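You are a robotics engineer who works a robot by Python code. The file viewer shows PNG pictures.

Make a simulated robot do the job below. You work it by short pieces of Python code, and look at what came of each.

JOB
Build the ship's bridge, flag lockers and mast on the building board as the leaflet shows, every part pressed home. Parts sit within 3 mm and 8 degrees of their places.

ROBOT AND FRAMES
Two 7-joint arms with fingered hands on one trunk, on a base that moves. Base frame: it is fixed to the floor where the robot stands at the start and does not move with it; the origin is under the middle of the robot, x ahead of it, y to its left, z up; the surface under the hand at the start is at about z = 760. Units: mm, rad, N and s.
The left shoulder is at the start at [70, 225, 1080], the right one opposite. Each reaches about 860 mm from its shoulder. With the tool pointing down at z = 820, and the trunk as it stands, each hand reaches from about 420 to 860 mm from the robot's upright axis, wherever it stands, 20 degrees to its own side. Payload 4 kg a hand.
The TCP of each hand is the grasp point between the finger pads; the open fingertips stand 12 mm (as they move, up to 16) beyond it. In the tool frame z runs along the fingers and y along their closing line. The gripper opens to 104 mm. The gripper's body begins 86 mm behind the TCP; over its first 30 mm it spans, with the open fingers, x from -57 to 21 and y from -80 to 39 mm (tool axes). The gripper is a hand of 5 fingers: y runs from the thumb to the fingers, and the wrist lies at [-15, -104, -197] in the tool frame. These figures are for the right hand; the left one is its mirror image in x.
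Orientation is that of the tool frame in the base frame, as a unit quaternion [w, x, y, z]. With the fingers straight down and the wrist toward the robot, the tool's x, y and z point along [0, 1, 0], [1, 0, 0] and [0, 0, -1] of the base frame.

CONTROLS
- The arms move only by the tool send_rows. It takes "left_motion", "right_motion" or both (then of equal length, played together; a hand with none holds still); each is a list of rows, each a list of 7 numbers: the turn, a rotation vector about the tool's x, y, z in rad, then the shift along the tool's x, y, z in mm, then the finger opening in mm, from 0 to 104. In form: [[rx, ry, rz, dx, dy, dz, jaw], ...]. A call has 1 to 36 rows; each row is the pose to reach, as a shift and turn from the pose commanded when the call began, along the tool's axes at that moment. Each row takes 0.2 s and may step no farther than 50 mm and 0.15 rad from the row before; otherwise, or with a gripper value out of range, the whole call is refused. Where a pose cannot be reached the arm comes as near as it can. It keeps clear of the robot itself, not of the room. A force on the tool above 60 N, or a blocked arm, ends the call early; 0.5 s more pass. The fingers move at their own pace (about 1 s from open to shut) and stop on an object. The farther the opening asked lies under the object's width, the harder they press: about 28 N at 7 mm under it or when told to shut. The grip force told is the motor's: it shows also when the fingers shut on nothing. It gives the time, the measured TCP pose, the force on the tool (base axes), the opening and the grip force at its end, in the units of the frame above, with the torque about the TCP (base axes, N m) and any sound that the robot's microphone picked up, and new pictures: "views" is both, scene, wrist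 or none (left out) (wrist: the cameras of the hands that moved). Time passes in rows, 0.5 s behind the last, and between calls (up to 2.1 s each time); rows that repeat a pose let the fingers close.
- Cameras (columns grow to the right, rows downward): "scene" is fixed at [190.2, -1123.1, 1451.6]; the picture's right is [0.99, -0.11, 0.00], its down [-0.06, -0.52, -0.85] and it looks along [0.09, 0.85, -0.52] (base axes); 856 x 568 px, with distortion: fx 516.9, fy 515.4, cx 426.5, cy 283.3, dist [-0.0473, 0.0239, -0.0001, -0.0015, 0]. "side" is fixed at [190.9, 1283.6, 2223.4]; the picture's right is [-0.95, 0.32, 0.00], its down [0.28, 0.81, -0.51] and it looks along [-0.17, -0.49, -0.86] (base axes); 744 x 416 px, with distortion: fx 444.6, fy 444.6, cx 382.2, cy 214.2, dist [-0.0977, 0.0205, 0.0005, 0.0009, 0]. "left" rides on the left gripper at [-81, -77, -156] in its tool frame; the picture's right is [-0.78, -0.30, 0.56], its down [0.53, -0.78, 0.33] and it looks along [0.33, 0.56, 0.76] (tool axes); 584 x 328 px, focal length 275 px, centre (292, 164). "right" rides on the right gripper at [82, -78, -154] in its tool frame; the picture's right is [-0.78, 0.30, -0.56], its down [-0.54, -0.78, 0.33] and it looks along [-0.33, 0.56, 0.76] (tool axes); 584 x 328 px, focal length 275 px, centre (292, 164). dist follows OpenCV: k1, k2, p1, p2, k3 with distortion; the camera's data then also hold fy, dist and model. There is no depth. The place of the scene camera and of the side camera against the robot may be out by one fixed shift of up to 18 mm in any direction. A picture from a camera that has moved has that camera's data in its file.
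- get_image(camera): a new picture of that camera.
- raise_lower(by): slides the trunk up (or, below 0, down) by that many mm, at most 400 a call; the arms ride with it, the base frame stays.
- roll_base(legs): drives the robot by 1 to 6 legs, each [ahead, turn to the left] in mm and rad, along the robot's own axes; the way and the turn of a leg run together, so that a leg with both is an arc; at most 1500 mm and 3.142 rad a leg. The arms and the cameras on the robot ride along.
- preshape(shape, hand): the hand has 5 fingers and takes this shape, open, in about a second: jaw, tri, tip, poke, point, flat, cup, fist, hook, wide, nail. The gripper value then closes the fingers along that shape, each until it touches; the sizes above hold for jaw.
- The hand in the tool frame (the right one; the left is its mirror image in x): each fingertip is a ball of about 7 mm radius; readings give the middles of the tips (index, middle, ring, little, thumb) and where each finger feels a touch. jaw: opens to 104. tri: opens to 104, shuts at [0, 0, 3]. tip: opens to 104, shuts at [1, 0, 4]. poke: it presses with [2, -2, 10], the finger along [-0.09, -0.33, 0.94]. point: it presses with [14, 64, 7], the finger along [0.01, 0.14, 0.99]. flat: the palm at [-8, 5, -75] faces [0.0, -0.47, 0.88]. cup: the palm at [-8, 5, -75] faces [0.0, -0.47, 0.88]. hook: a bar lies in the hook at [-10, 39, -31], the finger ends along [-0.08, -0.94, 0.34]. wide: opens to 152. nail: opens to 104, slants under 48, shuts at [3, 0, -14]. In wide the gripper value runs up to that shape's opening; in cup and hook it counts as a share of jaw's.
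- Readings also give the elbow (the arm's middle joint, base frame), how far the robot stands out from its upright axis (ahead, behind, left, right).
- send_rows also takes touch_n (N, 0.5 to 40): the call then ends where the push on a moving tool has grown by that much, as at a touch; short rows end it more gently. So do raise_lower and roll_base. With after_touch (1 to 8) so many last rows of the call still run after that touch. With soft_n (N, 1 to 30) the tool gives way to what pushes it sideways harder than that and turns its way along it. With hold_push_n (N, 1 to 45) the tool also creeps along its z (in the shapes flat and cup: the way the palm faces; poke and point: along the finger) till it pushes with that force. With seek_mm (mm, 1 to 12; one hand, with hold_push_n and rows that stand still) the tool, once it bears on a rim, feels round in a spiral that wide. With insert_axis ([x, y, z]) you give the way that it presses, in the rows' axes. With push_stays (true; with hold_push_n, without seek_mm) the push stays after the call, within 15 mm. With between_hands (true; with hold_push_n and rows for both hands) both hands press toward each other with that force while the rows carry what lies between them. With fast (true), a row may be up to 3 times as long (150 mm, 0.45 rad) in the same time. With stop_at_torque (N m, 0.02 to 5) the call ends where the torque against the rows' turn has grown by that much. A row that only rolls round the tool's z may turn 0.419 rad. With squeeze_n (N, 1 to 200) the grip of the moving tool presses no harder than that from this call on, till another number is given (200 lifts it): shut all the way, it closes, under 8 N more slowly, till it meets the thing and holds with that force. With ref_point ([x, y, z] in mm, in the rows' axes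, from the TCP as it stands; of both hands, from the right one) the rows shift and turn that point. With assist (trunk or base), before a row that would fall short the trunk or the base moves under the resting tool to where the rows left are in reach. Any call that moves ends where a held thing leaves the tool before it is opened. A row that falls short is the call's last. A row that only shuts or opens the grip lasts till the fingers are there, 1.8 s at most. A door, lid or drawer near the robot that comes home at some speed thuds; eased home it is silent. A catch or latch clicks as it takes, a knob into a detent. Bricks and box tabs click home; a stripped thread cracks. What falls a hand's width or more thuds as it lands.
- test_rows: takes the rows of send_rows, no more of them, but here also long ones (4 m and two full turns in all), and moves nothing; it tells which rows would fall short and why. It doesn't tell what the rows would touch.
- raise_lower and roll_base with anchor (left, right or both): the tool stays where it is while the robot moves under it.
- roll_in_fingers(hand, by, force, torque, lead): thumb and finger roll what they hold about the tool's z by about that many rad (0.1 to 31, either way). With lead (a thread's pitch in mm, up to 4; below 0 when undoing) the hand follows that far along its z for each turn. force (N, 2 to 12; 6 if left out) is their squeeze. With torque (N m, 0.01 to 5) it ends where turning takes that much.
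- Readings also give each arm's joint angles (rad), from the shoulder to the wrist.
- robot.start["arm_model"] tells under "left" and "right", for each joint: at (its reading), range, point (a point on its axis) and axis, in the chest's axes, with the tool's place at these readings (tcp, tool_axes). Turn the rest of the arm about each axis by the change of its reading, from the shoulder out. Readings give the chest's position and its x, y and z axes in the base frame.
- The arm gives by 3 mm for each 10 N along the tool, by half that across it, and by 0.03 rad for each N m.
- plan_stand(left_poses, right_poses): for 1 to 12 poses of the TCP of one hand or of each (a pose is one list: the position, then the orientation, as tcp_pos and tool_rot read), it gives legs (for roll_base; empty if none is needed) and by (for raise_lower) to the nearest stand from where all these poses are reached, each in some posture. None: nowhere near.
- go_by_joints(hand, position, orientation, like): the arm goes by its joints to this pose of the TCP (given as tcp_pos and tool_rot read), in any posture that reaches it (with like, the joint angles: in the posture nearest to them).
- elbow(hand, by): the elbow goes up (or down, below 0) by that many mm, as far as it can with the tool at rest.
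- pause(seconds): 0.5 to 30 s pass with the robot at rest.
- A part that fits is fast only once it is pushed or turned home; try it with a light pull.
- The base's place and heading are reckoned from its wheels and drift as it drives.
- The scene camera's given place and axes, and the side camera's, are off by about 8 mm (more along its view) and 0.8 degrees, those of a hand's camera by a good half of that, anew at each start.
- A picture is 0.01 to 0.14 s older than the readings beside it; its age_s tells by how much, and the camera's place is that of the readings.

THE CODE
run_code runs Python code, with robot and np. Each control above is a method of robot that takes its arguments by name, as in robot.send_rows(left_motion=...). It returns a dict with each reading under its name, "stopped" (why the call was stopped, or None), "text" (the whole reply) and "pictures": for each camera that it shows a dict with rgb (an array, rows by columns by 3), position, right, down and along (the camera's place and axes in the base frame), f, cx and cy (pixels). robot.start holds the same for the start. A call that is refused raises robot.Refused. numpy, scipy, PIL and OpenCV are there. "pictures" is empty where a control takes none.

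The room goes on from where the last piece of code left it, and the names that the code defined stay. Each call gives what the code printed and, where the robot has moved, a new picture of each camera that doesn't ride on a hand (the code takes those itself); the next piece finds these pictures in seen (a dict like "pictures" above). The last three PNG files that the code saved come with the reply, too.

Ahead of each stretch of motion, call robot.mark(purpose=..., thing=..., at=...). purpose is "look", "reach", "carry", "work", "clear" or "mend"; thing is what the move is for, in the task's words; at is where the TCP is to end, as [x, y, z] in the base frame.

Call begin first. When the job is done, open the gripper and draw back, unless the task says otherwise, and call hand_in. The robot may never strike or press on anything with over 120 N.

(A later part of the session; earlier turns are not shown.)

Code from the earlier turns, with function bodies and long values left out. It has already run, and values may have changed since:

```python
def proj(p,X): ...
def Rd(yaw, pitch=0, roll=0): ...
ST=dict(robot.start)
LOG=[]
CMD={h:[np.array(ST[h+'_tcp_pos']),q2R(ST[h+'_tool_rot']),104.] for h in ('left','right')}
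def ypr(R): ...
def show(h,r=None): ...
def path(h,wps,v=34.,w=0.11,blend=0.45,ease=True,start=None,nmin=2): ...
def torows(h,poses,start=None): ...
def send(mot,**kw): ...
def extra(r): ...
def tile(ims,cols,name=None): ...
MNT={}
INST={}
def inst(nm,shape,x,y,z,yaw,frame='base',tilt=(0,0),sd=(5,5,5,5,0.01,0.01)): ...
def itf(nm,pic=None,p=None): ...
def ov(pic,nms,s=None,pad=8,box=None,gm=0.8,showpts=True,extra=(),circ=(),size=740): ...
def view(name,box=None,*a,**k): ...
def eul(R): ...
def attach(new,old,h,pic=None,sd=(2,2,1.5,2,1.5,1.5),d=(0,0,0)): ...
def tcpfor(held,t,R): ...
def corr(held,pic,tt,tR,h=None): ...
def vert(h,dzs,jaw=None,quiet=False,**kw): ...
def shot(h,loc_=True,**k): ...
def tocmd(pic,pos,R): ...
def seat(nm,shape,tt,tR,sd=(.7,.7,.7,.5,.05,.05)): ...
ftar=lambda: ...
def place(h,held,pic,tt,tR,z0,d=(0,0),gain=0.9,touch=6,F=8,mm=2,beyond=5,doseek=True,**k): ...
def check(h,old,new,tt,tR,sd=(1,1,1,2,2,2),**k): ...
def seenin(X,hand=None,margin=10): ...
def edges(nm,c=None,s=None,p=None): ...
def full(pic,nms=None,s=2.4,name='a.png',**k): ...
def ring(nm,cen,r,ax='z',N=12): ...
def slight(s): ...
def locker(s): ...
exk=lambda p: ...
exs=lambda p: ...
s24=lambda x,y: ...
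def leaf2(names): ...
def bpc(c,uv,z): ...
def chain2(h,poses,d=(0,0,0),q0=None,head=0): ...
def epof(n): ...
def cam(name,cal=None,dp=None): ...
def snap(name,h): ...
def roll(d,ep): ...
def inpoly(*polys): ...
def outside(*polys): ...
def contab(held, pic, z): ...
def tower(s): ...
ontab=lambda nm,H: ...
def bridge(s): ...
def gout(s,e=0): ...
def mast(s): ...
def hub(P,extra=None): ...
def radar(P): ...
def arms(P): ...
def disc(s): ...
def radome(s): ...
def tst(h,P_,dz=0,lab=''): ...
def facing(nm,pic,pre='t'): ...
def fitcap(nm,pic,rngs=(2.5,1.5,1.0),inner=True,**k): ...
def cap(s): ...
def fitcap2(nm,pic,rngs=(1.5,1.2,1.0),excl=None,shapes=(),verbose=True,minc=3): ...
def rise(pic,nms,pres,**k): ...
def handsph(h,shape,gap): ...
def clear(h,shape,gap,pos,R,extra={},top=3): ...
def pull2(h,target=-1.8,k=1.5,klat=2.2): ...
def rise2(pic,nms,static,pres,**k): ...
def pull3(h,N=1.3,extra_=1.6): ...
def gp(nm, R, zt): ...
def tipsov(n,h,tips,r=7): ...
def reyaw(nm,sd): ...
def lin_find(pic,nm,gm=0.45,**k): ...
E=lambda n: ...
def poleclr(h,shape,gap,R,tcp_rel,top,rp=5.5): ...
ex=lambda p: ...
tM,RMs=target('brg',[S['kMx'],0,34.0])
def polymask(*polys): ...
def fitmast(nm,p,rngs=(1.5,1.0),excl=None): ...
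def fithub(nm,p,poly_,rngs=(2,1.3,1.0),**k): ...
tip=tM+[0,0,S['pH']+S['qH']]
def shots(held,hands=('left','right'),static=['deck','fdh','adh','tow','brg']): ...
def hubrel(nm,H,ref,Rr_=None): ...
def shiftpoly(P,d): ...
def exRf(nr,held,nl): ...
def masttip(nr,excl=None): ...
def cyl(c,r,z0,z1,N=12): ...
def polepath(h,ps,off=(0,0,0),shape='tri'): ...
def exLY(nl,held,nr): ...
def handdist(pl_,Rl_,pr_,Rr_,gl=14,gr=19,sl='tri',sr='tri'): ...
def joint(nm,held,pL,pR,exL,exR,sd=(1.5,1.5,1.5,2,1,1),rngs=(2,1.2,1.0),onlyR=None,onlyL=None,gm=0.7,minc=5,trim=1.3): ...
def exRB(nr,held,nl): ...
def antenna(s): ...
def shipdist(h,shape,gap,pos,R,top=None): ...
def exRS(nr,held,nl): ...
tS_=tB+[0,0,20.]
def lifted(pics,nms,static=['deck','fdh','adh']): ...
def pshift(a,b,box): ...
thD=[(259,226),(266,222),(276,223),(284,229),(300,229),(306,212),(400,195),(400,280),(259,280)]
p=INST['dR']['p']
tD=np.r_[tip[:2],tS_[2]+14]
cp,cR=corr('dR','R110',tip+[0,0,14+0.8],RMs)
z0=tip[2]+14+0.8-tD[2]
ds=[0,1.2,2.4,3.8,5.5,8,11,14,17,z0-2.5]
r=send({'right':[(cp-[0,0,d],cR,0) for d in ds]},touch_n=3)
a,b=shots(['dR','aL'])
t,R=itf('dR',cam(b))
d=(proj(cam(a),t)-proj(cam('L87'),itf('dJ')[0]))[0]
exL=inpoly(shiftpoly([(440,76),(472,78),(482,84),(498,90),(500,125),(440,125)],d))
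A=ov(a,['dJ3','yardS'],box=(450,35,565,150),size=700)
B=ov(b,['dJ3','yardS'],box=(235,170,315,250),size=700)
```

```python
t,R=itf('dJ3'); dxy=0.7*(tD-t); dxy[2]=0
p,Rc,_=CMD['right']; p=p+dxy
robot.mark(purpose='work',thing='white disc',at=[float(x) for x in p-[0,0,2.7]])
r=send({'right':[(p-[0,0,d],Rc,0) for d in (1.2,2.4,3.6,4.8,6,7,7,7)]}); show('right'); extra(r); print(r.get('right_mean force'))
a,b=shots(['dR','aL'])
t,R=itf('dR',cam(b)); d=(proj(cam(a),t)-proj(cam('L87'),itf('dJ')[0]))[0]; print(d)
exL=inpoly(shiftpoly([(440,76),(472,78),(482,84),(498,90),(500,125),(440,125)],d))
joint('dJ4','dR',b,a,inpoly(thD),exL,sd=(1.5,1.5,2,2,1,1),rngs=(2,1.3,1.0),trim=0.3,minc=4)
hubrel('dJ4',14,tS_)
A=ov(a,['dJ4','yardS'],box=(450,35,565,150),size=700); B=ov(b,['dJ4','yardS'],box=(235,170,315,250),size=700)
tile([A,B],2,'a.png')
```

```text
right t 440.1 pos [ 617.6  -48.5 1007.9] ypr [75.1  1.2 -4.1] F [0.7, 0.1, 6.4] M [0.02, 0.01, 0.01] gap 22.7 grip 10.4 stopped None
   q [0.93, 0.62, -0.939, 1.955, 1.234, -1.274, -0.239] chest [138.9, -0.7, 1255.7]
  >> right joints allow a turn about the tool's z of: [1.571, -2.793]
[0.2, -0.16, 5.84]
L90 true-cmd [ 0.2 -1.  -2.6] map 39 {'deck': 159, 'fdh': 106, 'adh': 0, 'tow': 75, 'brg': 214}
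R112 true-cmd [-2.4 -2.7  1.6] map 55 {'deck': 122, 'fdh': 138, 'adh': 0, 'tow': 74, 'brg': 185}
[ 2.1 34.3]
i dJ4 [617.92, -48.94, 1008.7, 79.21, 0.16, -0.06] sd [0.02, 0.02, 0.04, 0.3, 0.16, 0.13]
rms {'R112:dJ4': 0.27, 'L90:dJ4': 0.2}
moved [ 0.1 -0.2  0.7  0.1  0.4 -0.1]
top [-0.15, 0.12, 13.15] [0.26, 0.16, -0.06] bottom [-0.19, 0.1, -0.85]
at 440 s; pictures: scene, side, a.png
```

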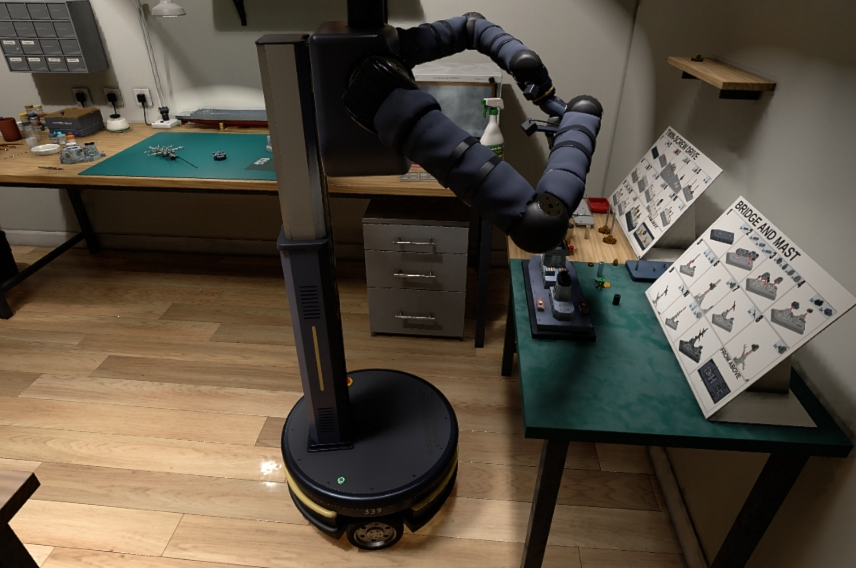

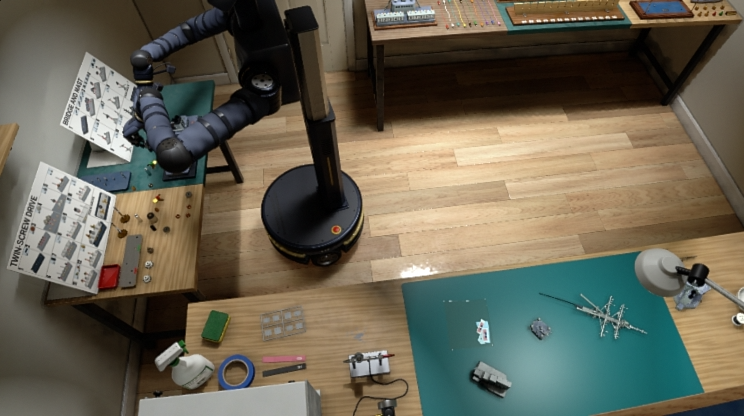

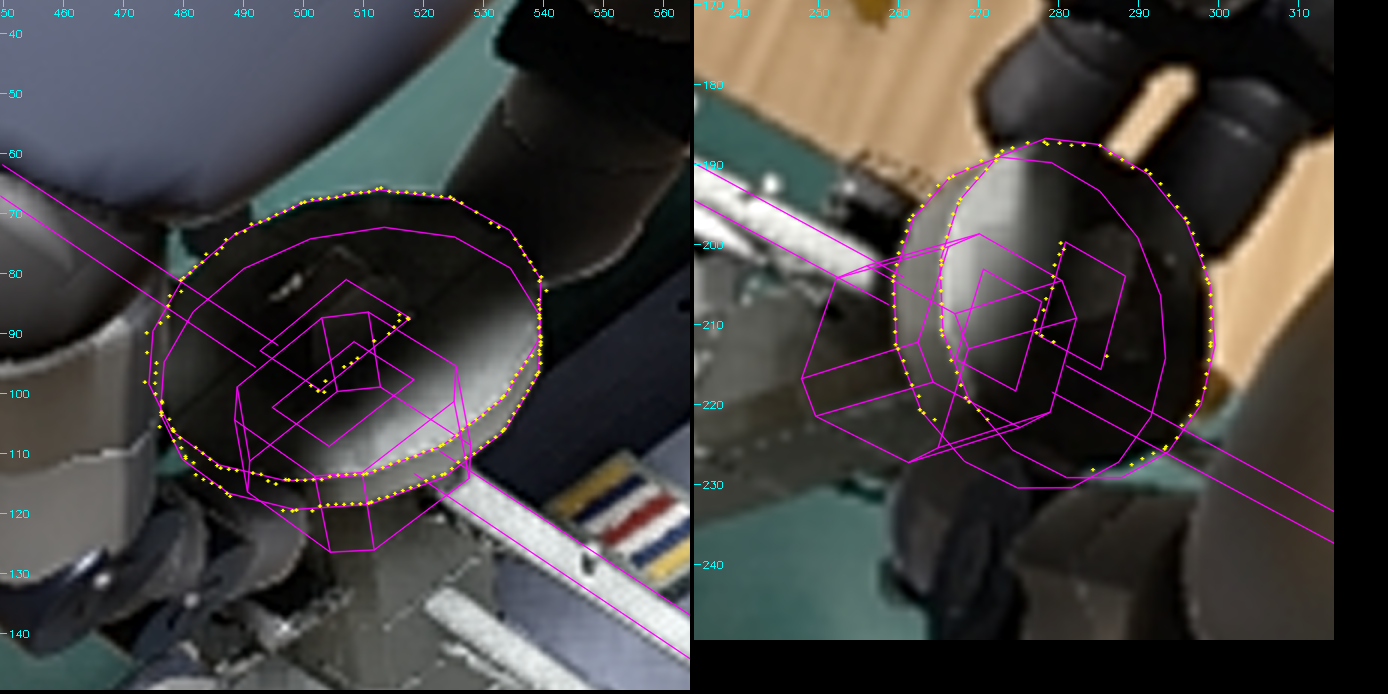

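```python
r=vert('right',[-1.2,-2.2,-2.2,-2.2]); extra(r); print(r.get('right_touch'))
```

```text
right t 441.0 pos [ 617.3  -47.8 1006.8] F [0.3, -0.5, 9.3] mean [-0.18, -0.89, 8.97] M [0.0, 0.01, 0.0] gap 23.2 grip 10.0
  >> right joints allow a turn about the tool's z of: [1.571, -2.793]
[[5.7, 13.3, 3.7], [-6.5, 13.2, 3.8], None, None, [1.4, -15.1, 3.3]]
at 441 s; pictures: scene, side
```

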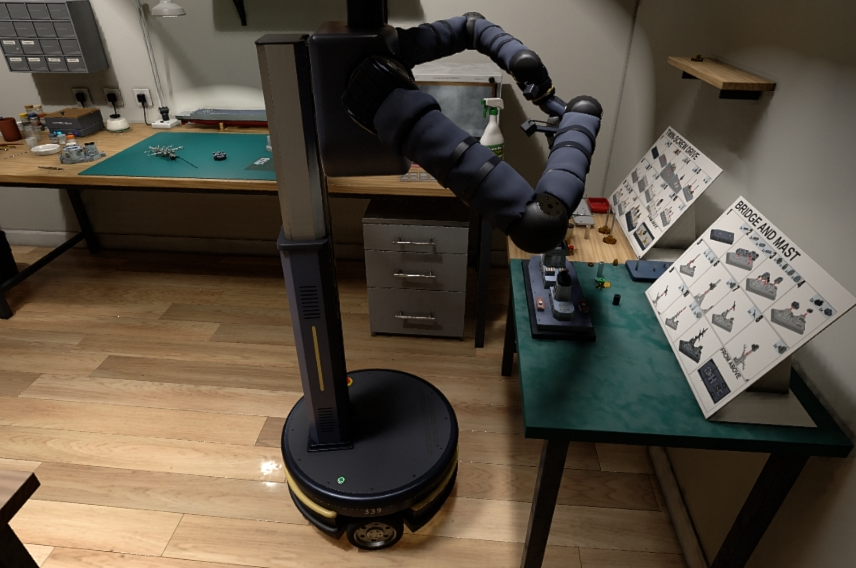

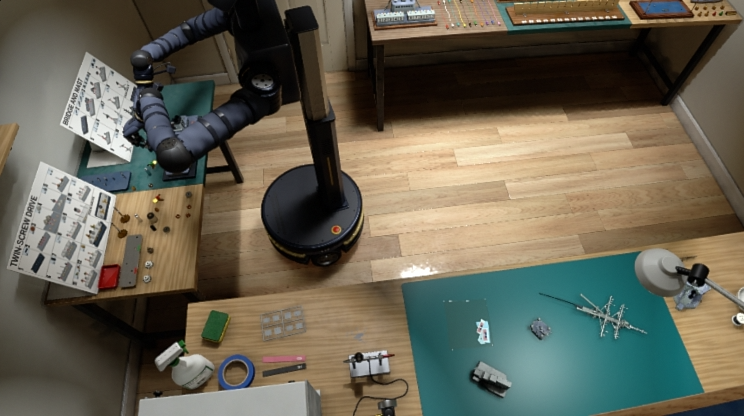

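```python
seat('disc','disc',np.r_[tip[:2],1009.0],RMs)
t,R=itf('aL',cam('L89')); e=eul(R); inst('aJ','ant',*t,e[0],tilt=(e[1],e[2]),sd=(1.5,1.5,2,2,1,1))
A=ov('L89',['aJ'],pad=14,size=700,showpts=False,gm=0.55); B=ov('R111',['aJ'],pad=12,size=700,showpts=False,gm=0.55)
A2=ov('L87',['aJ'],pad=14,size=700,showpts=False,gm=0.55); B2=ov('R109',['aJ'],pad=12,size=700,showpts=False,gm=0.55)
tile([A,B,A2,B2],2,'a.png')
```

```text
at 441 s; pictures: a.png
```

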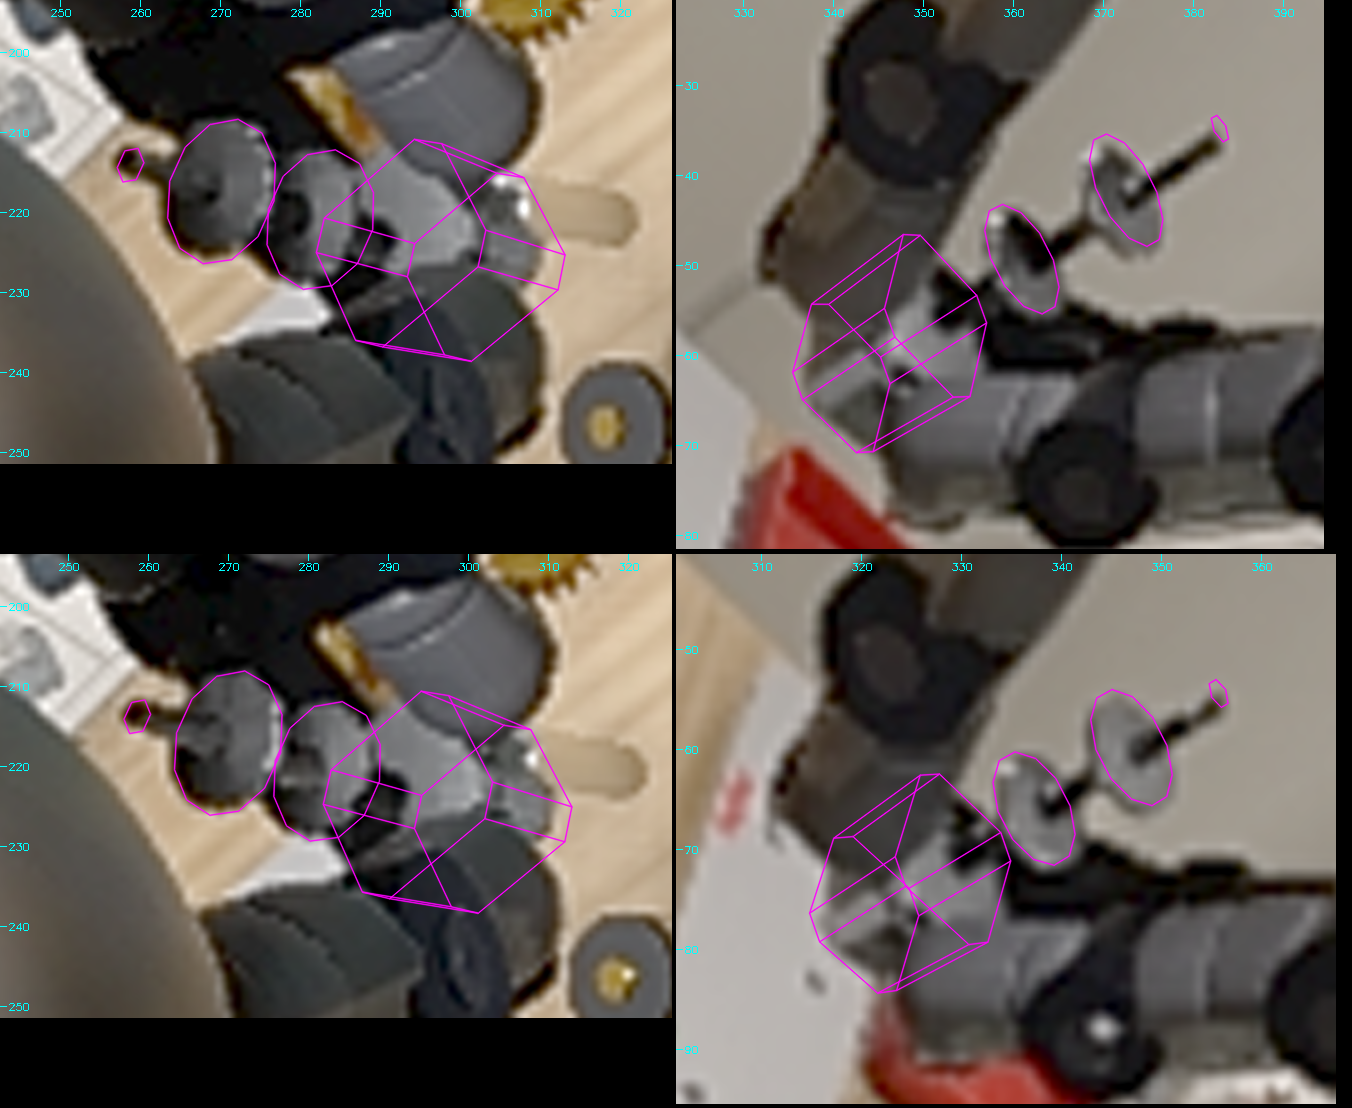

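```python
thN=[(255,242),(270,236),(283,233.5),(290,229.5),(297,226.5),(304,226),(308,229),(311,233),(314,243),(314,255),(255,275)]
fiN=[(280,200),(300,192),(314,200),(313,212),(308,216.5),(303,217),(298,215),(292,210)]
exRr=[(312,50),(334,50),(332,63),(328,69),(324,72),(318,70),(312,68)]; exRf=[(323.5,79),(327,76.5),(336,75),(345,72),(360,72),(360,95),(323,95)]
sh=[k for k in edges('aJ',cam('L87'))]; print(sh)
joint('aJ','aL','L87','R109',inpoly(thN,fiN),inpoly(exRr,exRf),sd=(1.5,1.5,1.5,8,4,4),rngs=(2.2,1.5,1.0),trim=0.6,minc=5,gm=0.6)
A2=ov('L87',['aJ'],pad=8,size=700,gm=0.55); B2=ov('R109',['aJ'],pad=6,size=700,gm=0.55)
A=view('L87',(248,199,322,247),9,gm=0.5); B=view('R109',(309,47,363,91),12,gm=0.6)
tile([A2,B2,A,B],2,'a.png')
attach('aL2','aJ','left','L87',sd=(.7,.7,.7,4,1.5,1.5)); print(INST['aL2']['p'].round(2),INST['aL']['p'].round(2))
```

```text
['t0', 't1', 't2', 't3', 't4', 't5', 't6', 't7', 'f0', 'f1', 'f2', 'f3', 'f4', 'f5', 'f6', 'f7', 's0', 's1', 's2', 's3', 's4', 's5', 's6', 's7', 'ca0', 'ca1', 'ca2', 'ca3', 'ca4', 'ca5', 'ca6', 'ca7', 'ca8', 'ca9', 'ca10', 'ca11', 'cb0', 'cb1', 'cb2', 'cb3', 'cb4', 'cb5', 'cb6', 'cb7', 'cb8', 'cb9', 'cb10', 'cb11', 'cc0', 'cc1', 'cc2', 'cc3', 'cc4', 'cc5']
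i aJ [650.16, 92.77, 1049.45, 90.27, -6.04, -0.11] sd [0.09, 0.07, 0.1, 0.49, 0.14, 0.13]
rms {'L87:aJ': 0.33, 'R109:aJ': 0.31}
moved [ 1.8  1.4 -1.1  9.9 -2.  -1.7]
[ -0.7   1.4  -1.9 108.2   0.4   2. ] [-2.  -0.4 -0.7 98.4  2.7  2.5]
at 441 s; pictures: a.png
```

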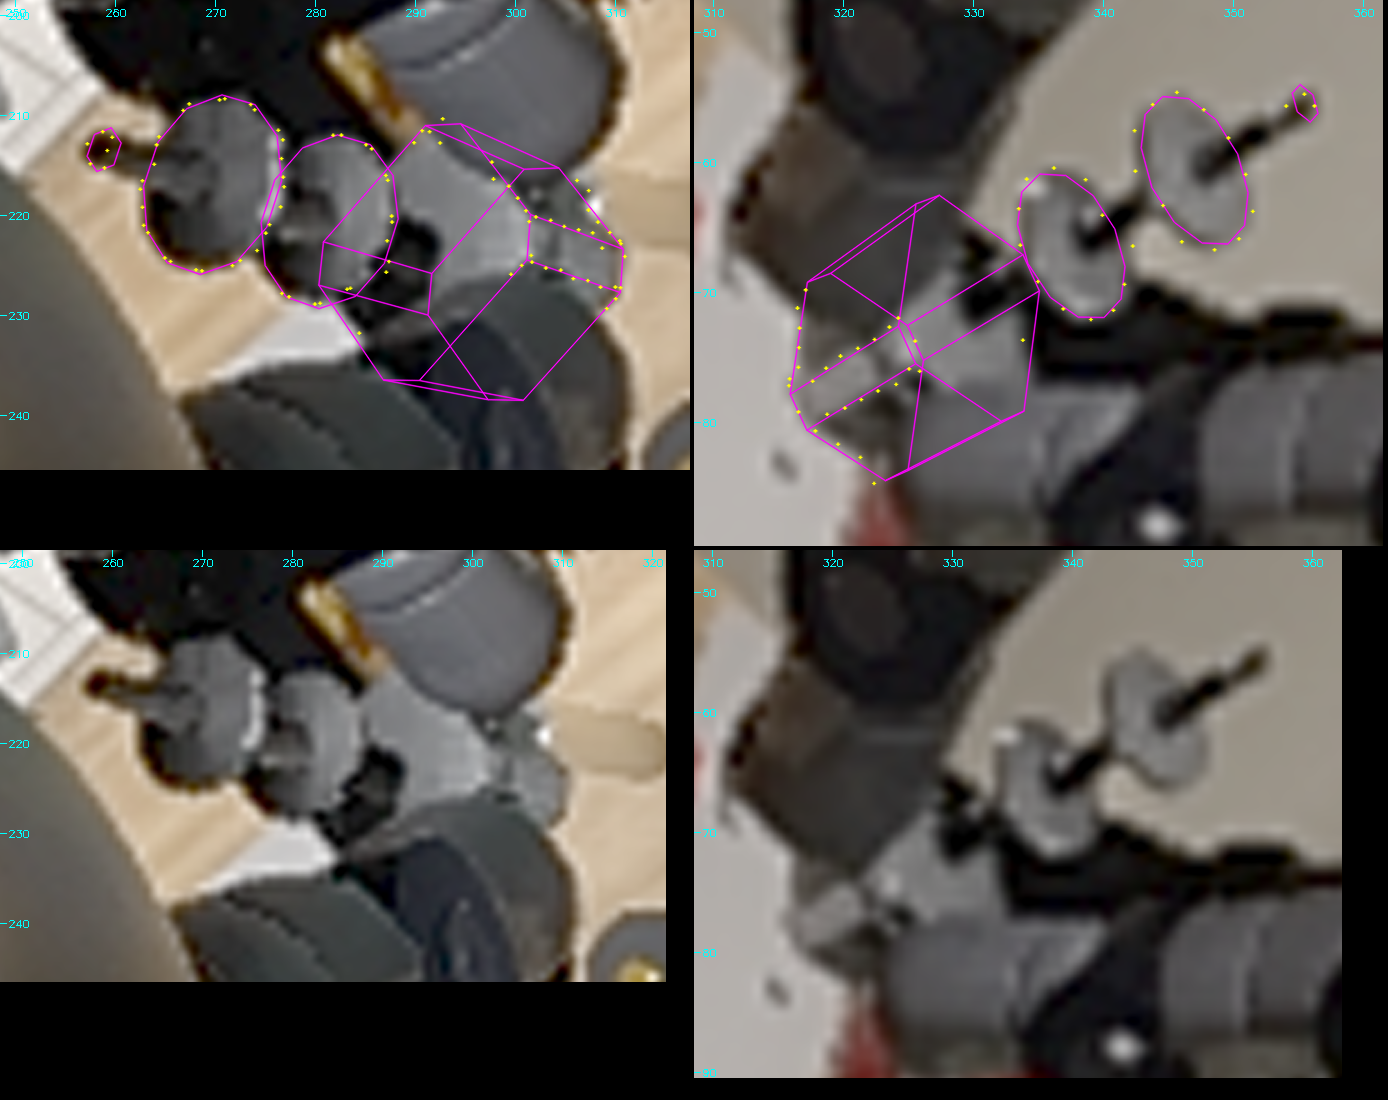

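```python
for l in LOG[-7:]: print(l['time'],l['left_finger_gap'],l['left_grip_force'],l['left_fingertips'][:2],l['left_fingertips'][4],l.get('left_touch'))
n=shot('left',loc_=False)
tile([view(p,(248,192,322,252),9,gm=0.5) for p in ('L86','L87','L89',n)],2,'a.png')
```

```text
429.6 24.9 0.0 [[-8.9, 18.9, 3.9], [8.9, 18.0, 3.8]] [0.1, -19.6, 2.7] None
431.1 8.4 7.3 [[-8.7, 8.8, 4.1], [9.0, 8.7, 3.2]] [-1.1, -13.7, 3.6] [[-5.0, 3.7, 4.3], [7.0, 4.2, 4.1], None, None, [0.1, -8.2, 2.9]]
435.0 6.9 11.2 [[-9.1, 5.5, 4.1], [8.5, 7.9, 4.6]] [-0.8, -13.5, 2.6] [[-4.3, 4.7, 3.9], [6.9, 3.4, 3.7], None, None, [0.9, -7.5, 3.0]]
436.1 6.9 10.6 [[-9.1, 5.5, 4.1], [8.5, 7.9, 4.6]] [-0.8, -13.5, 2.6] [[-4.2, 5.5, 4.3], [6.6, 3.6, 2.5], None, None, [1.4, -7.3, 3.0]]
438.4 7.5 10.6 [[-9.0, 7.5, 3.8], [8.7, 7.3, 2.4]] [-0.3, -13.6, 2.5] [[-3.9, 4.8, 4.3], [8.3, 4.0, 3.1], None, None, [1.6, -7.5, 2.9]]
440.1 7.5 10.8 [[-9.0, 7.5, 3.8], [8.7, 7.3, 2.4]] [-0.3, -13.6, 2.5] [[-4.1, 4.9, 4.4], [8.0, 4.1, 2.8], None, None, [1.7, -7.5, 3.2]]
441.0 7.5 10.7 [[-9.0, 7.5, 3.8], [8.7, 7.3, 2.4]] [-0.3, -13.6, 2.5] [[-3.2, 5.3, 3.9], [7.5, 4.0, 2.4], None, None, [2.0, -6.8, 2.2]]
at 441 s; pictures: a.png
```

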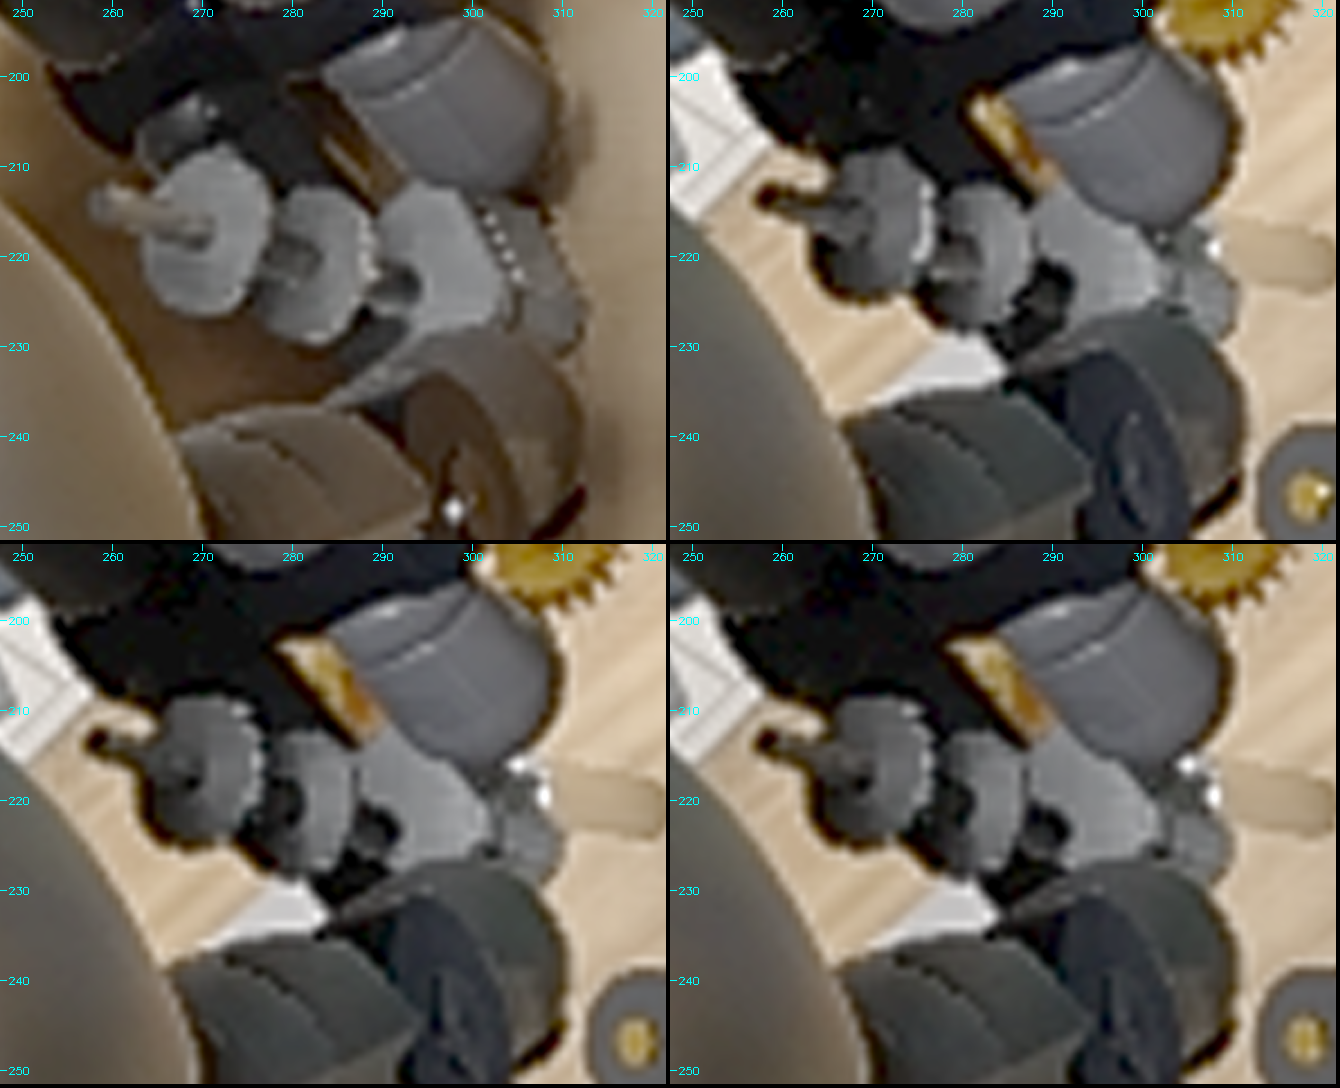

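```python
fiN2=[(280,200),(300,192),(314,200),(311,211),(307,215),(302,217.5),(297,216),(290,211)]
d=(proj(cam('R111'),itf('aJ')[0])-proj(cam('R109'),itf('aJ')[0]))[0]; print(d)
exT=[(331,28),(360,28),(355,46),(351,52),(346,58),(341,58),(335,54),(331,50)]; exF=[(345.5,66),(349,63),(358,61.5),(368,57),(385,57),(385,80),(345,80)]
joint('aJ2','aL2','L89','R111',inpoly(thN,fiN2),inpoly(exT,exF),sd=(1.,1.,1.,5,3,3),rngs=(1.8,1.3,1.0),trim=0.5,minc=5,gm=0.6)
A2=ov('L89',['aJ2'],pad=8,size=700,gm=0.55); B2=ov('R111',['aJ2'],pad=6,size=700,gm=0.55)
tile([A2,B2],2,'a.png')
attach('aL3','aJ2','left','L89',sd=(.7,.7,.7,4,1.5,1.5)); print(INST['aL3']['p'].round(2),INST['aL2']['p'].round(2))
pA,RA=tcpfor('aL3',tip+[0,0,12.2+9],RMs); print(pA,ypr(RA))
tst('left',[(pA+[10,40,15],RA),(pA,RA),(pA-[0,0,20],RA)])
```

```text
[ 22.  -15.2]
i aJ2 [650.73, 93.18, 1049.41, 90.71, -6.54, -0.52] sd [0.07, 0.05, 0.06, 0.47, 0.12, 0.13]
rms {'L89:aJ2': 0.24, 'R111:aJ2': 0.33}
moved [ 0.4  0.5 -0.1  0.5 -0.5 -0.4]
[ -0.5   1.9  -2.1 108.7  -0.1   1.6] [ -0.7   1.4  -1.9 108.2   0.4   2. ]
[ 617.5  -50.7 1040.3] [-29.7   1.6   0.4]
 0 every row is in reach
at 441 s; pictures: scene, side, a.png
```

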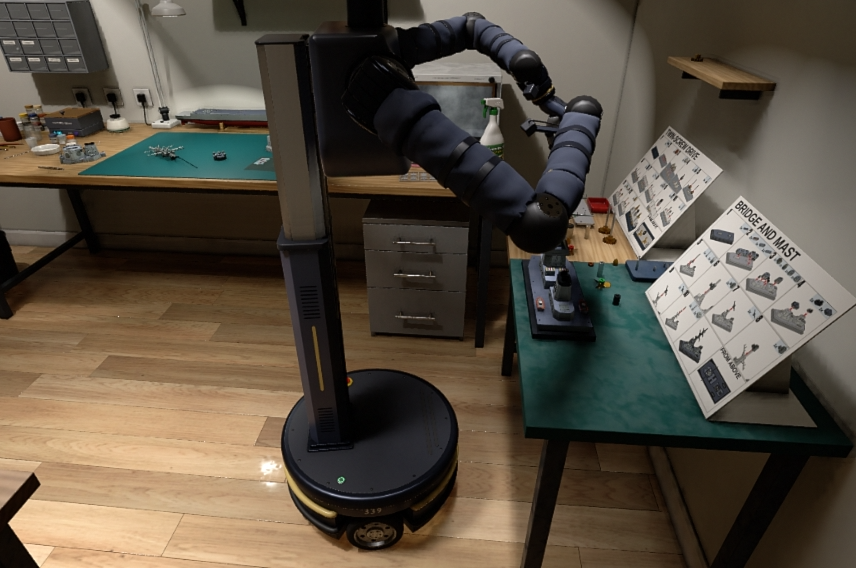

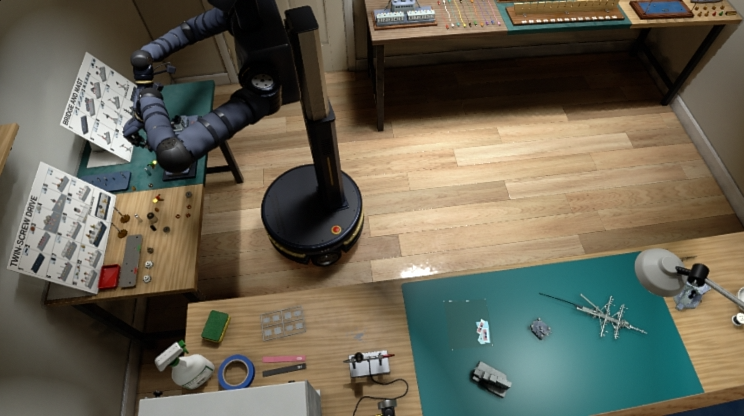

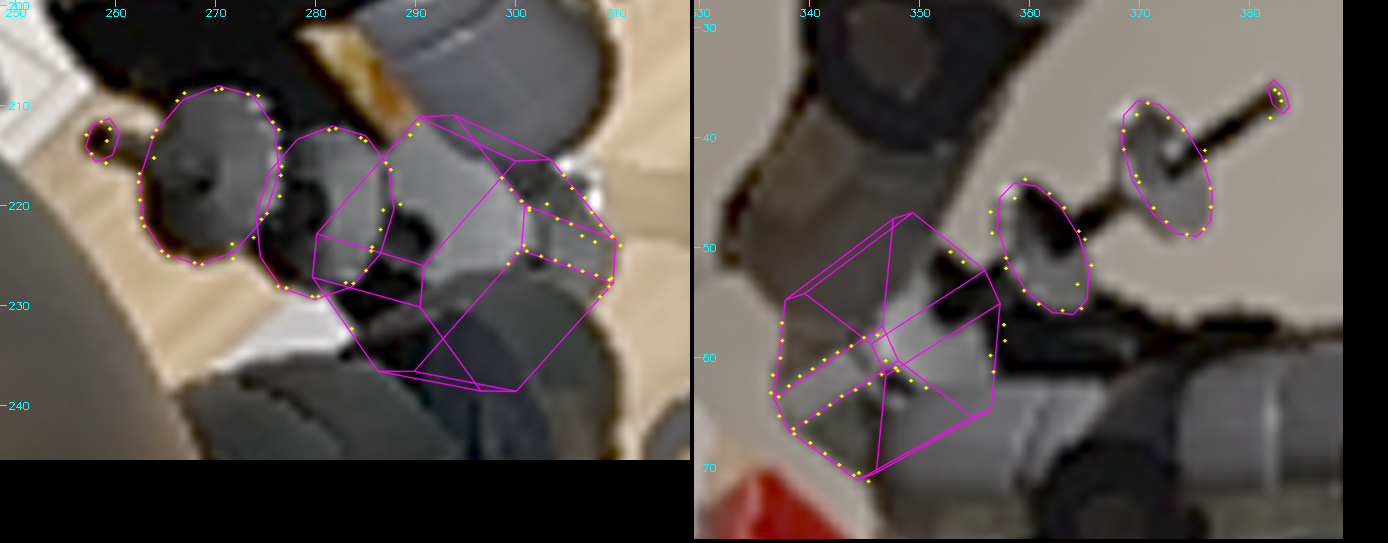

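```python
def camat(h,p,R):
    A=MNT[h][1]@R.T; return dict(position=p+R@MNT[h][0],right=A[0],down=A[1],along=A[2],f=275.2,cx=291.5,cy=163.5)
SL=handsph('left','tri',11); PL=SL[:,:3]@RA.T+pA
def occl(cpos,X):
    d=X-cpos; L=np.linalg.norm(d); d/=L; s=np.clip((PL-cpos)@d,0,L-12); return (np.linalg.norm(PL-cpos-s[:,None]*d,axis=1)-SL[:,3]).min()
res=[]
for yaw in (20,35,50,65,75):
  for roll in (-5,5,15,25):
    for pit in (0,10):
      for x in (620,640,660,680):
        for y in (-130,-150,-170,-190,-210):
          for z in (1010,1030,1050):
            p=np.array([x,y,z],float); R=Rd(yaw,pit,roll); c=camat('right',p,R)
            uv=proj(c,[tip+[0,0,-10],tip+[0,0,55],tM])
            if uv[:,0].min()<25 or uv[:,1].min()<15 or uv[:2,0].max()>330 or uv[:2,1].max()>150: continue
            hd=handdist(pA,RA,p,R,gl=11,gr=25)
            if hd<48: continue
            sd_=shipdist('right','tri',25,p,R,top=True)[1]
            if sd_<30: continue
            res.append((round(np.linalg.norm(c['position']-tip-[0,0,15])),yaw,pit,roll,x,y,z,hd,sd_,uv[:2].round().tolist(),round(occl(c['position'],tip+[0,0,32]),1)))
res.sort(); print(len(res))
for r_ in res[:25]: print(r_, clear('right','tri',25,np.array(r_[4:7],float),Rd(*r_[1:4]),top=1))
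```

```text
665
(186, 20, 10, 15, 680, -170, 1010, 63, 88, [[80.0, 148.0], [55.0, 52.0]], np.float64(12.4)) [('leaf1', 212.1)]
(189, 35, 0, 15, 680, -150, 1010, 73, 62, [[133.0, 134.0], [114.0, 57.0]], np.float64(12.1)) [('leaf1', 205.1)]
(189, 50, 0, 15, 680, -130, 1010, 54, 39, [[173.0, 130.0], [171.0, 58.0]], np.float64(11.8)) [('leaf1', 206.3)]
(191, 20, 0, 15, 660, -170, 1010, 57, 84, [[114.0, 133.0], [85.0, 53.0]], np.float64(12.6)) [('spacer', 216.7)]
(192, 20, 10, 5, 680, -190, 1030, 48, 111, [[46.0, 123.0], [34.0, 27.0]], np.float64(11.9)) [('leaf1', 221.1)]
(192, 35, 0, 15, 660, -150, 1010, 59, 60, [[164.0, 124.0], [158.0, 49.0]], np.float64(12.7)) [('spacer', 217.0)]
(192, 35, 10, 15, 680, -150, 1010, 71, 64, [[133.0, 136.0], [129.0, 48.0]], np.float64(12.0)) [('leaf1', 209.7)]
(193, 20, 10, 15, 660, -170, 1010, 53, 85, [[113.0, 134.0], [102.0, 42.0]], np.float64(11.4)) [('spacer', 220.9)]
(194, 50, 10, 15, 680, -130, 1010, 52, 40, [[172.0, 134.0], [181.0, 54.0]], np.float64(11.2)) [('leaf1', 210.1)]
(198, 35, 0, 5, 680, -170, 1030, 56, 86, [[117.0, 106.0], [115.0, 31.0]], np.float64(12.8)) [('leaf1', 218.8)]
(198, 35, 0, 15, 640, -150, 1010, 48, 61, [[191.0, 116.0], [196.0, 43.0]], np.float64(11.7)) [('spacer', 222.3)]
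(198, 35, 10, 15, 660, -150, 1010, 58, 60, [[164.0, 128.0], [170.0, 46.0]], np.float64(11.8)) [('spacer', 221.2)]
(200, 35, 10, 5, 680, -170, 1030, 58, 87, [[112.0, 113.0], [124.0, 30.0]], np.float64(11.9)) [('leaf1', 224.2)]
(201, 35, 0, 15, 680, -170, 1010, 87, 81, [[120.0, 111.0], [97.0, 27.0]], np.float64(11.3)) [('leaf1', 201.6)]
(202, 50, 0, 5, 680, -150, 1030, 53, 63, [[164.0, 106.0], [179.0, 40.0]], np.float64(12.9)) [('leaf1', 220.8)]
(202, 50, 0, 15, 680, -150, 1010, 65, 58, [[167.0, 107.0], [163.0, 30.0]], np.float64(11.0)) [('leaf1', 202.8)]
(203, 20, 0, 15, 660, -190, 1010, 73, 104, [[92.0, 112.0], [55.0, 25.0]], np.float64(12.2)) [('spacer', 218.6)]
(204, 50, 0, 25, 680, -130, 1010, 61, 39, [[176.0, 144.0], [155.0, 75.0]], np.float64(10.2)) [('leaf1', 199.2)]
(205, 35, 0, 15, 660, -170, 1010, 75, 79, [[151.0, 103.0], [140.0, 22.0]], np.float64(12.1)) [('spacer', 216.7)]
(205, 35, 0, 15, 680, -150, 1030, 70, 67, [[137.0, 149.0], [122.0, 87.0]], np.float64(12.7)) [('leaf1', 215.1)]
(205, 35, 10, 15, 640, -150, 1010, 48, 63, [[190.0, 122.0], [204.0, 45.0]], np.float64(10.8)) [('spacer', 226.4)]
(205, 50, 0, 15, 660, -150, 1010, 50, 55, [[196.0, 105.0], [202.0, 31.0]], np.float64(11.8)) [('spacer', 218.1)]
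(205, 50, 0, 15, 680, -130, 1030, 51, 46, [[173.0, 145.0], [172.0, 85.0]], np.float64(12.4)) [('leaf1', 216.3)]
(206, 20, 10, 15, 660, -190, 1010, 71, 105, [[92.0, 115.0], [74.0, 18.0]], np.float64(11.8)) [('spacer', 222.7)]
(206, 35, 10, 15, 680, -170, 1010, 85, 82, [[120.0, 115.0], [113.0, 24.0]], np.float64(11.3)) [('leaf1', 206.2)]
at 441 s; pictures: none, as the robot has not moved
```

```python
pO=np.array([675,-165,1017.]); RO=Rd(35,0,15)
p,Rc,_=CMD['right']; off=np.array([-2.3,-2.8,0])
psR=[(p,Rc,36),(p+[0,0,2],Rc,38)]
psR+=path('right',[(p+[0,0,50],Rc,38),((655,-120,1050),Rd(55,0,6),34),(pO,RO,30)],v=26,w=0.11,start=psR[-1])
cA,cRA=tocmd('L89',*tcpfor('aL3',tip+[0,0,12.2+10],RMs))
psL=path('left',[(cA+[8,32,12],cRA,0),(cA+[0,0,8],cRA,0),(cA,cRA,0)],v=19)
psL=[tuple(CMD['left'])]*6+psL
n_=max(len(psL),len(psR)); psL+=[psL[-1]]*(n_-len(psL)); psR+=[psR[-1]]*(n_-len(psR))
print(n_,[handdist(a[0],a[1],b[0]+off,b[1],gl=11,gr=b[2]/2+7) for a,b in zip(psL,psR)])
print([shipdist('right','tri',b[2]/2+7,b[0]+off,b[1],top=True) for b in psR])
print([shipdist('left','tri',11,a[0]+[.5,-1,-2.8],a[1],top=True) for a in psL][-8:])
print(robot.test_rows(left_motion=torows('left',psL),right_motion=torows('right',psR))['text'][:400])
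```

```text
16 [78, 77, 76, 73, 70, 87, 97, 99, 101, 102, 105, 108, 103, 91, 82, 81]
[('pole', 13), ('pole', 14), ('pole', 14), ('pole', 19), ('pole', 26), ('pole', 25), ('pole', 34), ('antS', 45), ('antS', 51), ('antS', 58), ('antS', 67), ('antS', 77), ('antS', 81), ('antS', 81), ('antS', 81), ('antS', 81)]
[('pole', 87), ('pole', 70), ('pole', 54), ('pole', 40), ('pole', 28), ('pole', 22), ('pole', 18), ('pole', 13)]
every row is in reach
left fingertips at the last pose, as now bent (base frame): [[619.0, -60.0, 1039.0], [629.0, -45.0, 1040.0], [624.0, -24.0, 1108.0], [629.0, -13.0, 1114.0], [606.0, -42.0, 1040.0]]
right fingertips at the last pose, as now bent (base frame): [[682.0, -148.0, 1014.0], [692.0, -161.0, 1009.0], [694.0, -202.0, 1073.0], [700.0, -213.0, 1073.0], [656.0, -177.0, 1013.0]]
at 441 s; pictures: scene, side
```

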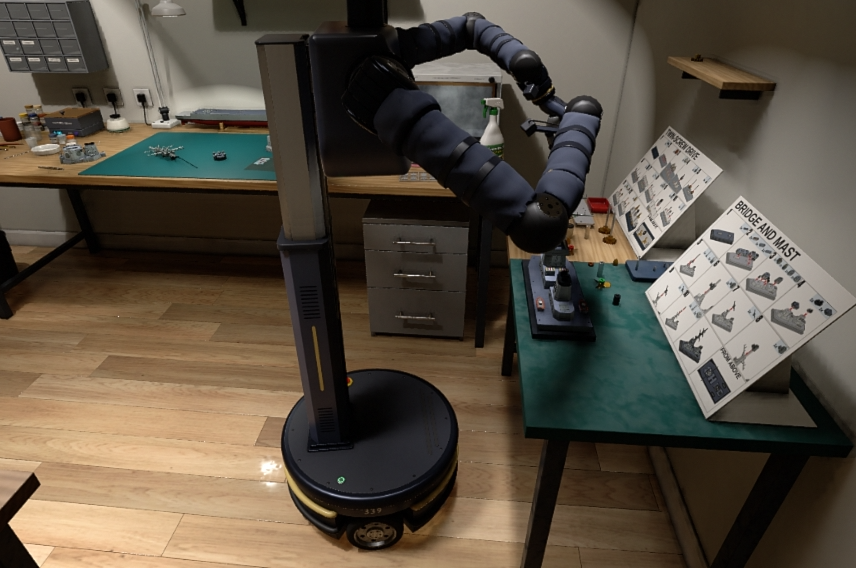

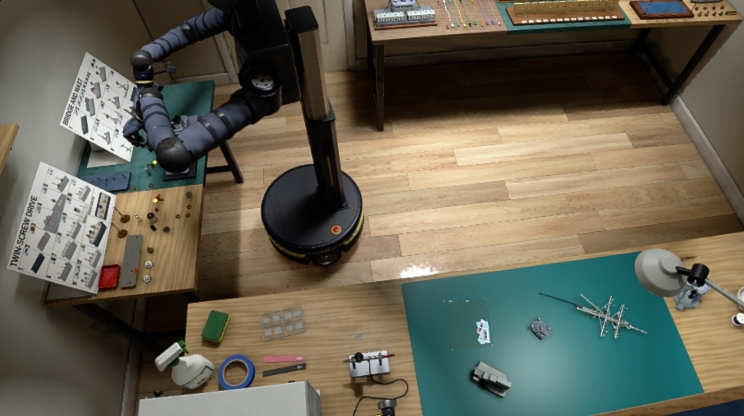

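```python
robot.mark(purpose='clear',thing='white disc',at=[float(x) for x in pO])
r=send({'right':psR[:2]}); show('right'); extra(r); print(r.get('right_touch'))
if not r['stopped'] and ST['right_finger_gap']>30:
    robot.mark(purpose='carry',thing='top antenna',at=[float(x) for x in cA])
    r=send({'left':psL[2:],'right':psR[2:]}); show('left'); show('right'); extra(r); print(r.get('left_touch'))
    a,b=shots(['aL3'])
    tile([view(a,None,1.7),view(b,None,1.7)],1,'a.png')
```

```text
right t 443.5 pos [ 618.5  -48.4 1005.1] ypr [75.   1.3 -4.2] F [-0.4, 0.2, -0.5] M [-0.02, -0.01, -0.01] gap 38.0 grip 0.0 stopped None
   q [0.923, 0.621, -0.941, 1.957, 1.225, -1.267, -0.241] chest [140.7, -1.2, 1256.4]
  >> right joints allow a turn about the tool's z of: [1.571, -2.793]
None
left t 446.7 pos [ 618.3  -48.5 1041.6] ypr [-29.5   1.7   0.6] F [0.8, 0.2, 0.5] M [0.0, -0.02, -0.01] gap 9.5 grip 8.2 stopped None
   q [1.656, 0.365, -1.728, 1.991, 0.941, -1.173, 1.281] chest [140.3, 0.0, 1257.0]
right t 446.7 pos [ 673.1 -164.8 1014.8] ypr [35.4 -0.3 15.1] F [-1.2, -0.2, 0.7] M [0.0, -0.02, -0.02] gap 31.7 grip 0.0 stopped None
   q [0.829, 0.834, -0.737, 1.824, 1.309, -1.223, 0.187] chest [140.3, 0.0, 1257.0]
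  >> left joints allow a turn about the tool's z of: [3.665, -2.094]
  >> right joints allow a turn about the tool's z of: [2.967, -2.967]
[[-2.8, 4.6, 2.6], [8.6, 3.1, 3.5], None, None, [1.7, -8.0, 2.0]]
L92 true-cmd [ 1.  -0.5 -2.8] map 46 {'deck': 207, 'fdh': 137, 'adh': 130, 'tow': 64, 'brg': 181}
R113 true-cmd [-2.5 -2.1 -1.5] map 81 {'deck': 159, 'fdh': 95, 'adh': 83, 'tow': 56, 'brg': 133}
at 447 s; pictures: scene, side, a.png
```

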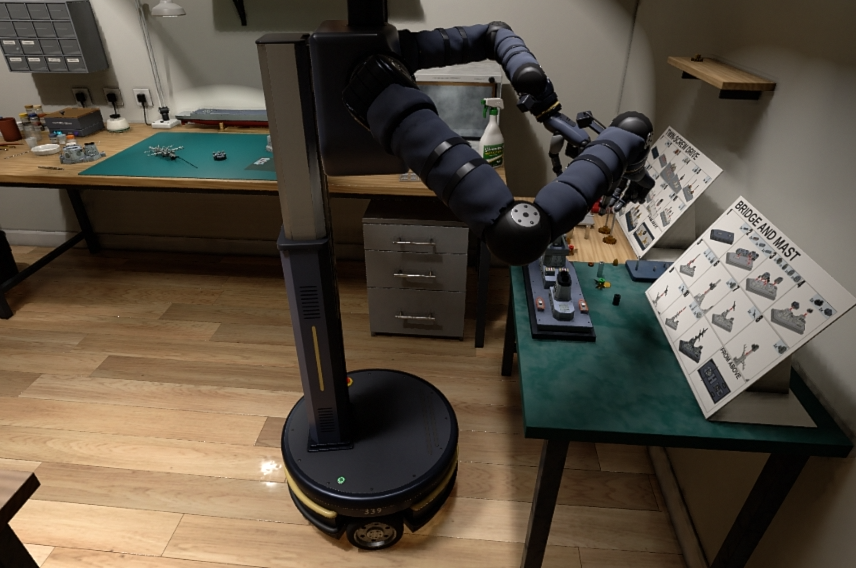

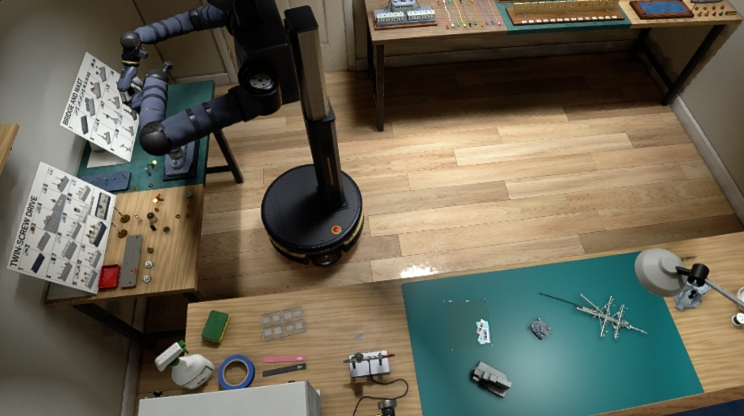

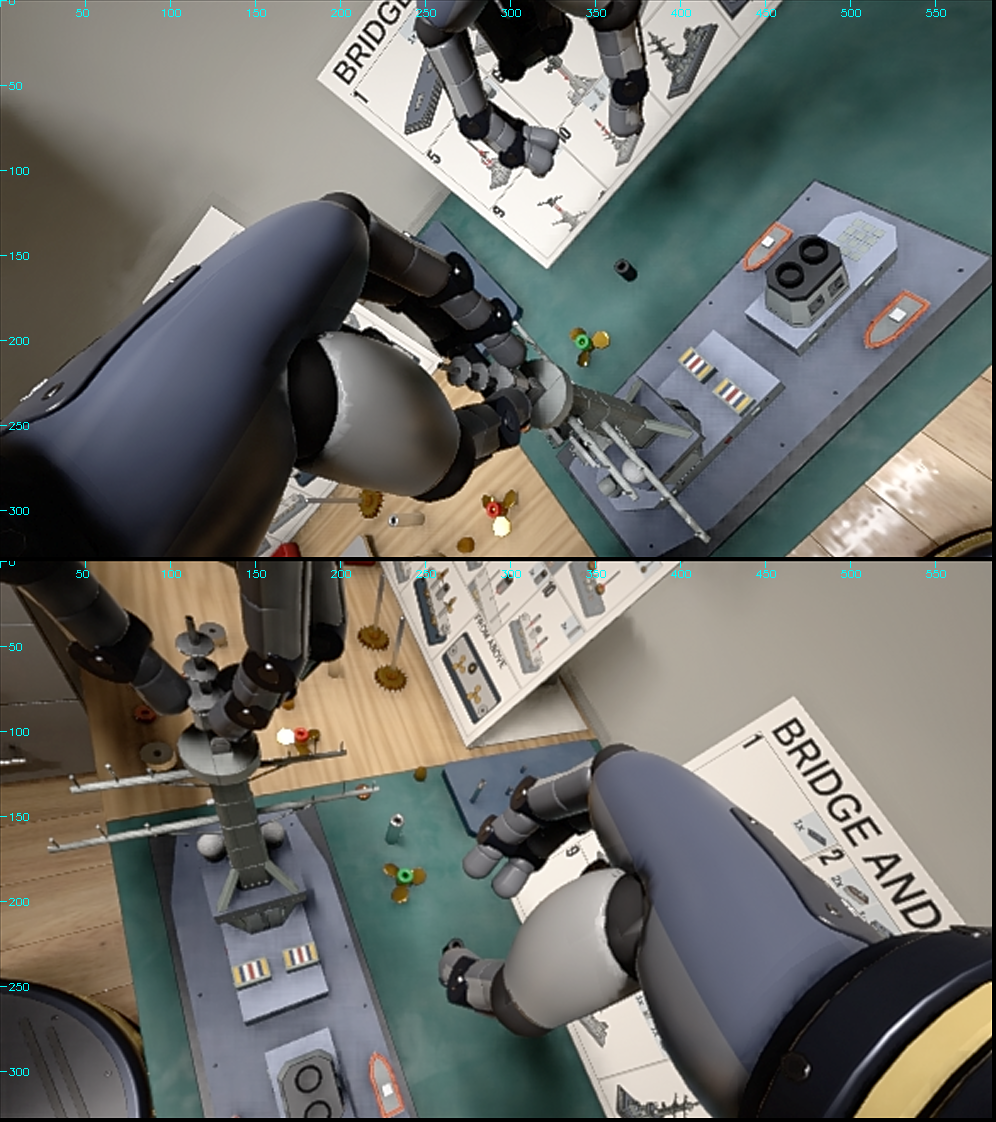

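```python
t,R=itf('aL3',cam('L92')); e=eul(R); inst('aJ3','ant',*t,e[0],tilt=(e[1],e[2]),sd=(1.5,1.5,2,2,1,1))
bL=(250,195,345,260); bR=(85,25,165,138)
tile([ov('L92',['aJ3','disc'],box=bL,size=700,showpts=False,gm=0.55),ov('R113',['aJ3','disc'],box=bR,size=700,showpts=False,gm=0.55),view('L92',bL,7,gm=.55),view('R113',bR,6,gm=.55)],2,'a.png')
print(ST['left_fingertips'])
```

```text
[[-7.7, 6.7, 3.5], [8.7, 7.3, 2.4], [25.2, -5.2, -64.9], [36.8, -6.1, -70.4], [0.5, -14.7, 2.2]]
at 447 s; pictures: a.png
```

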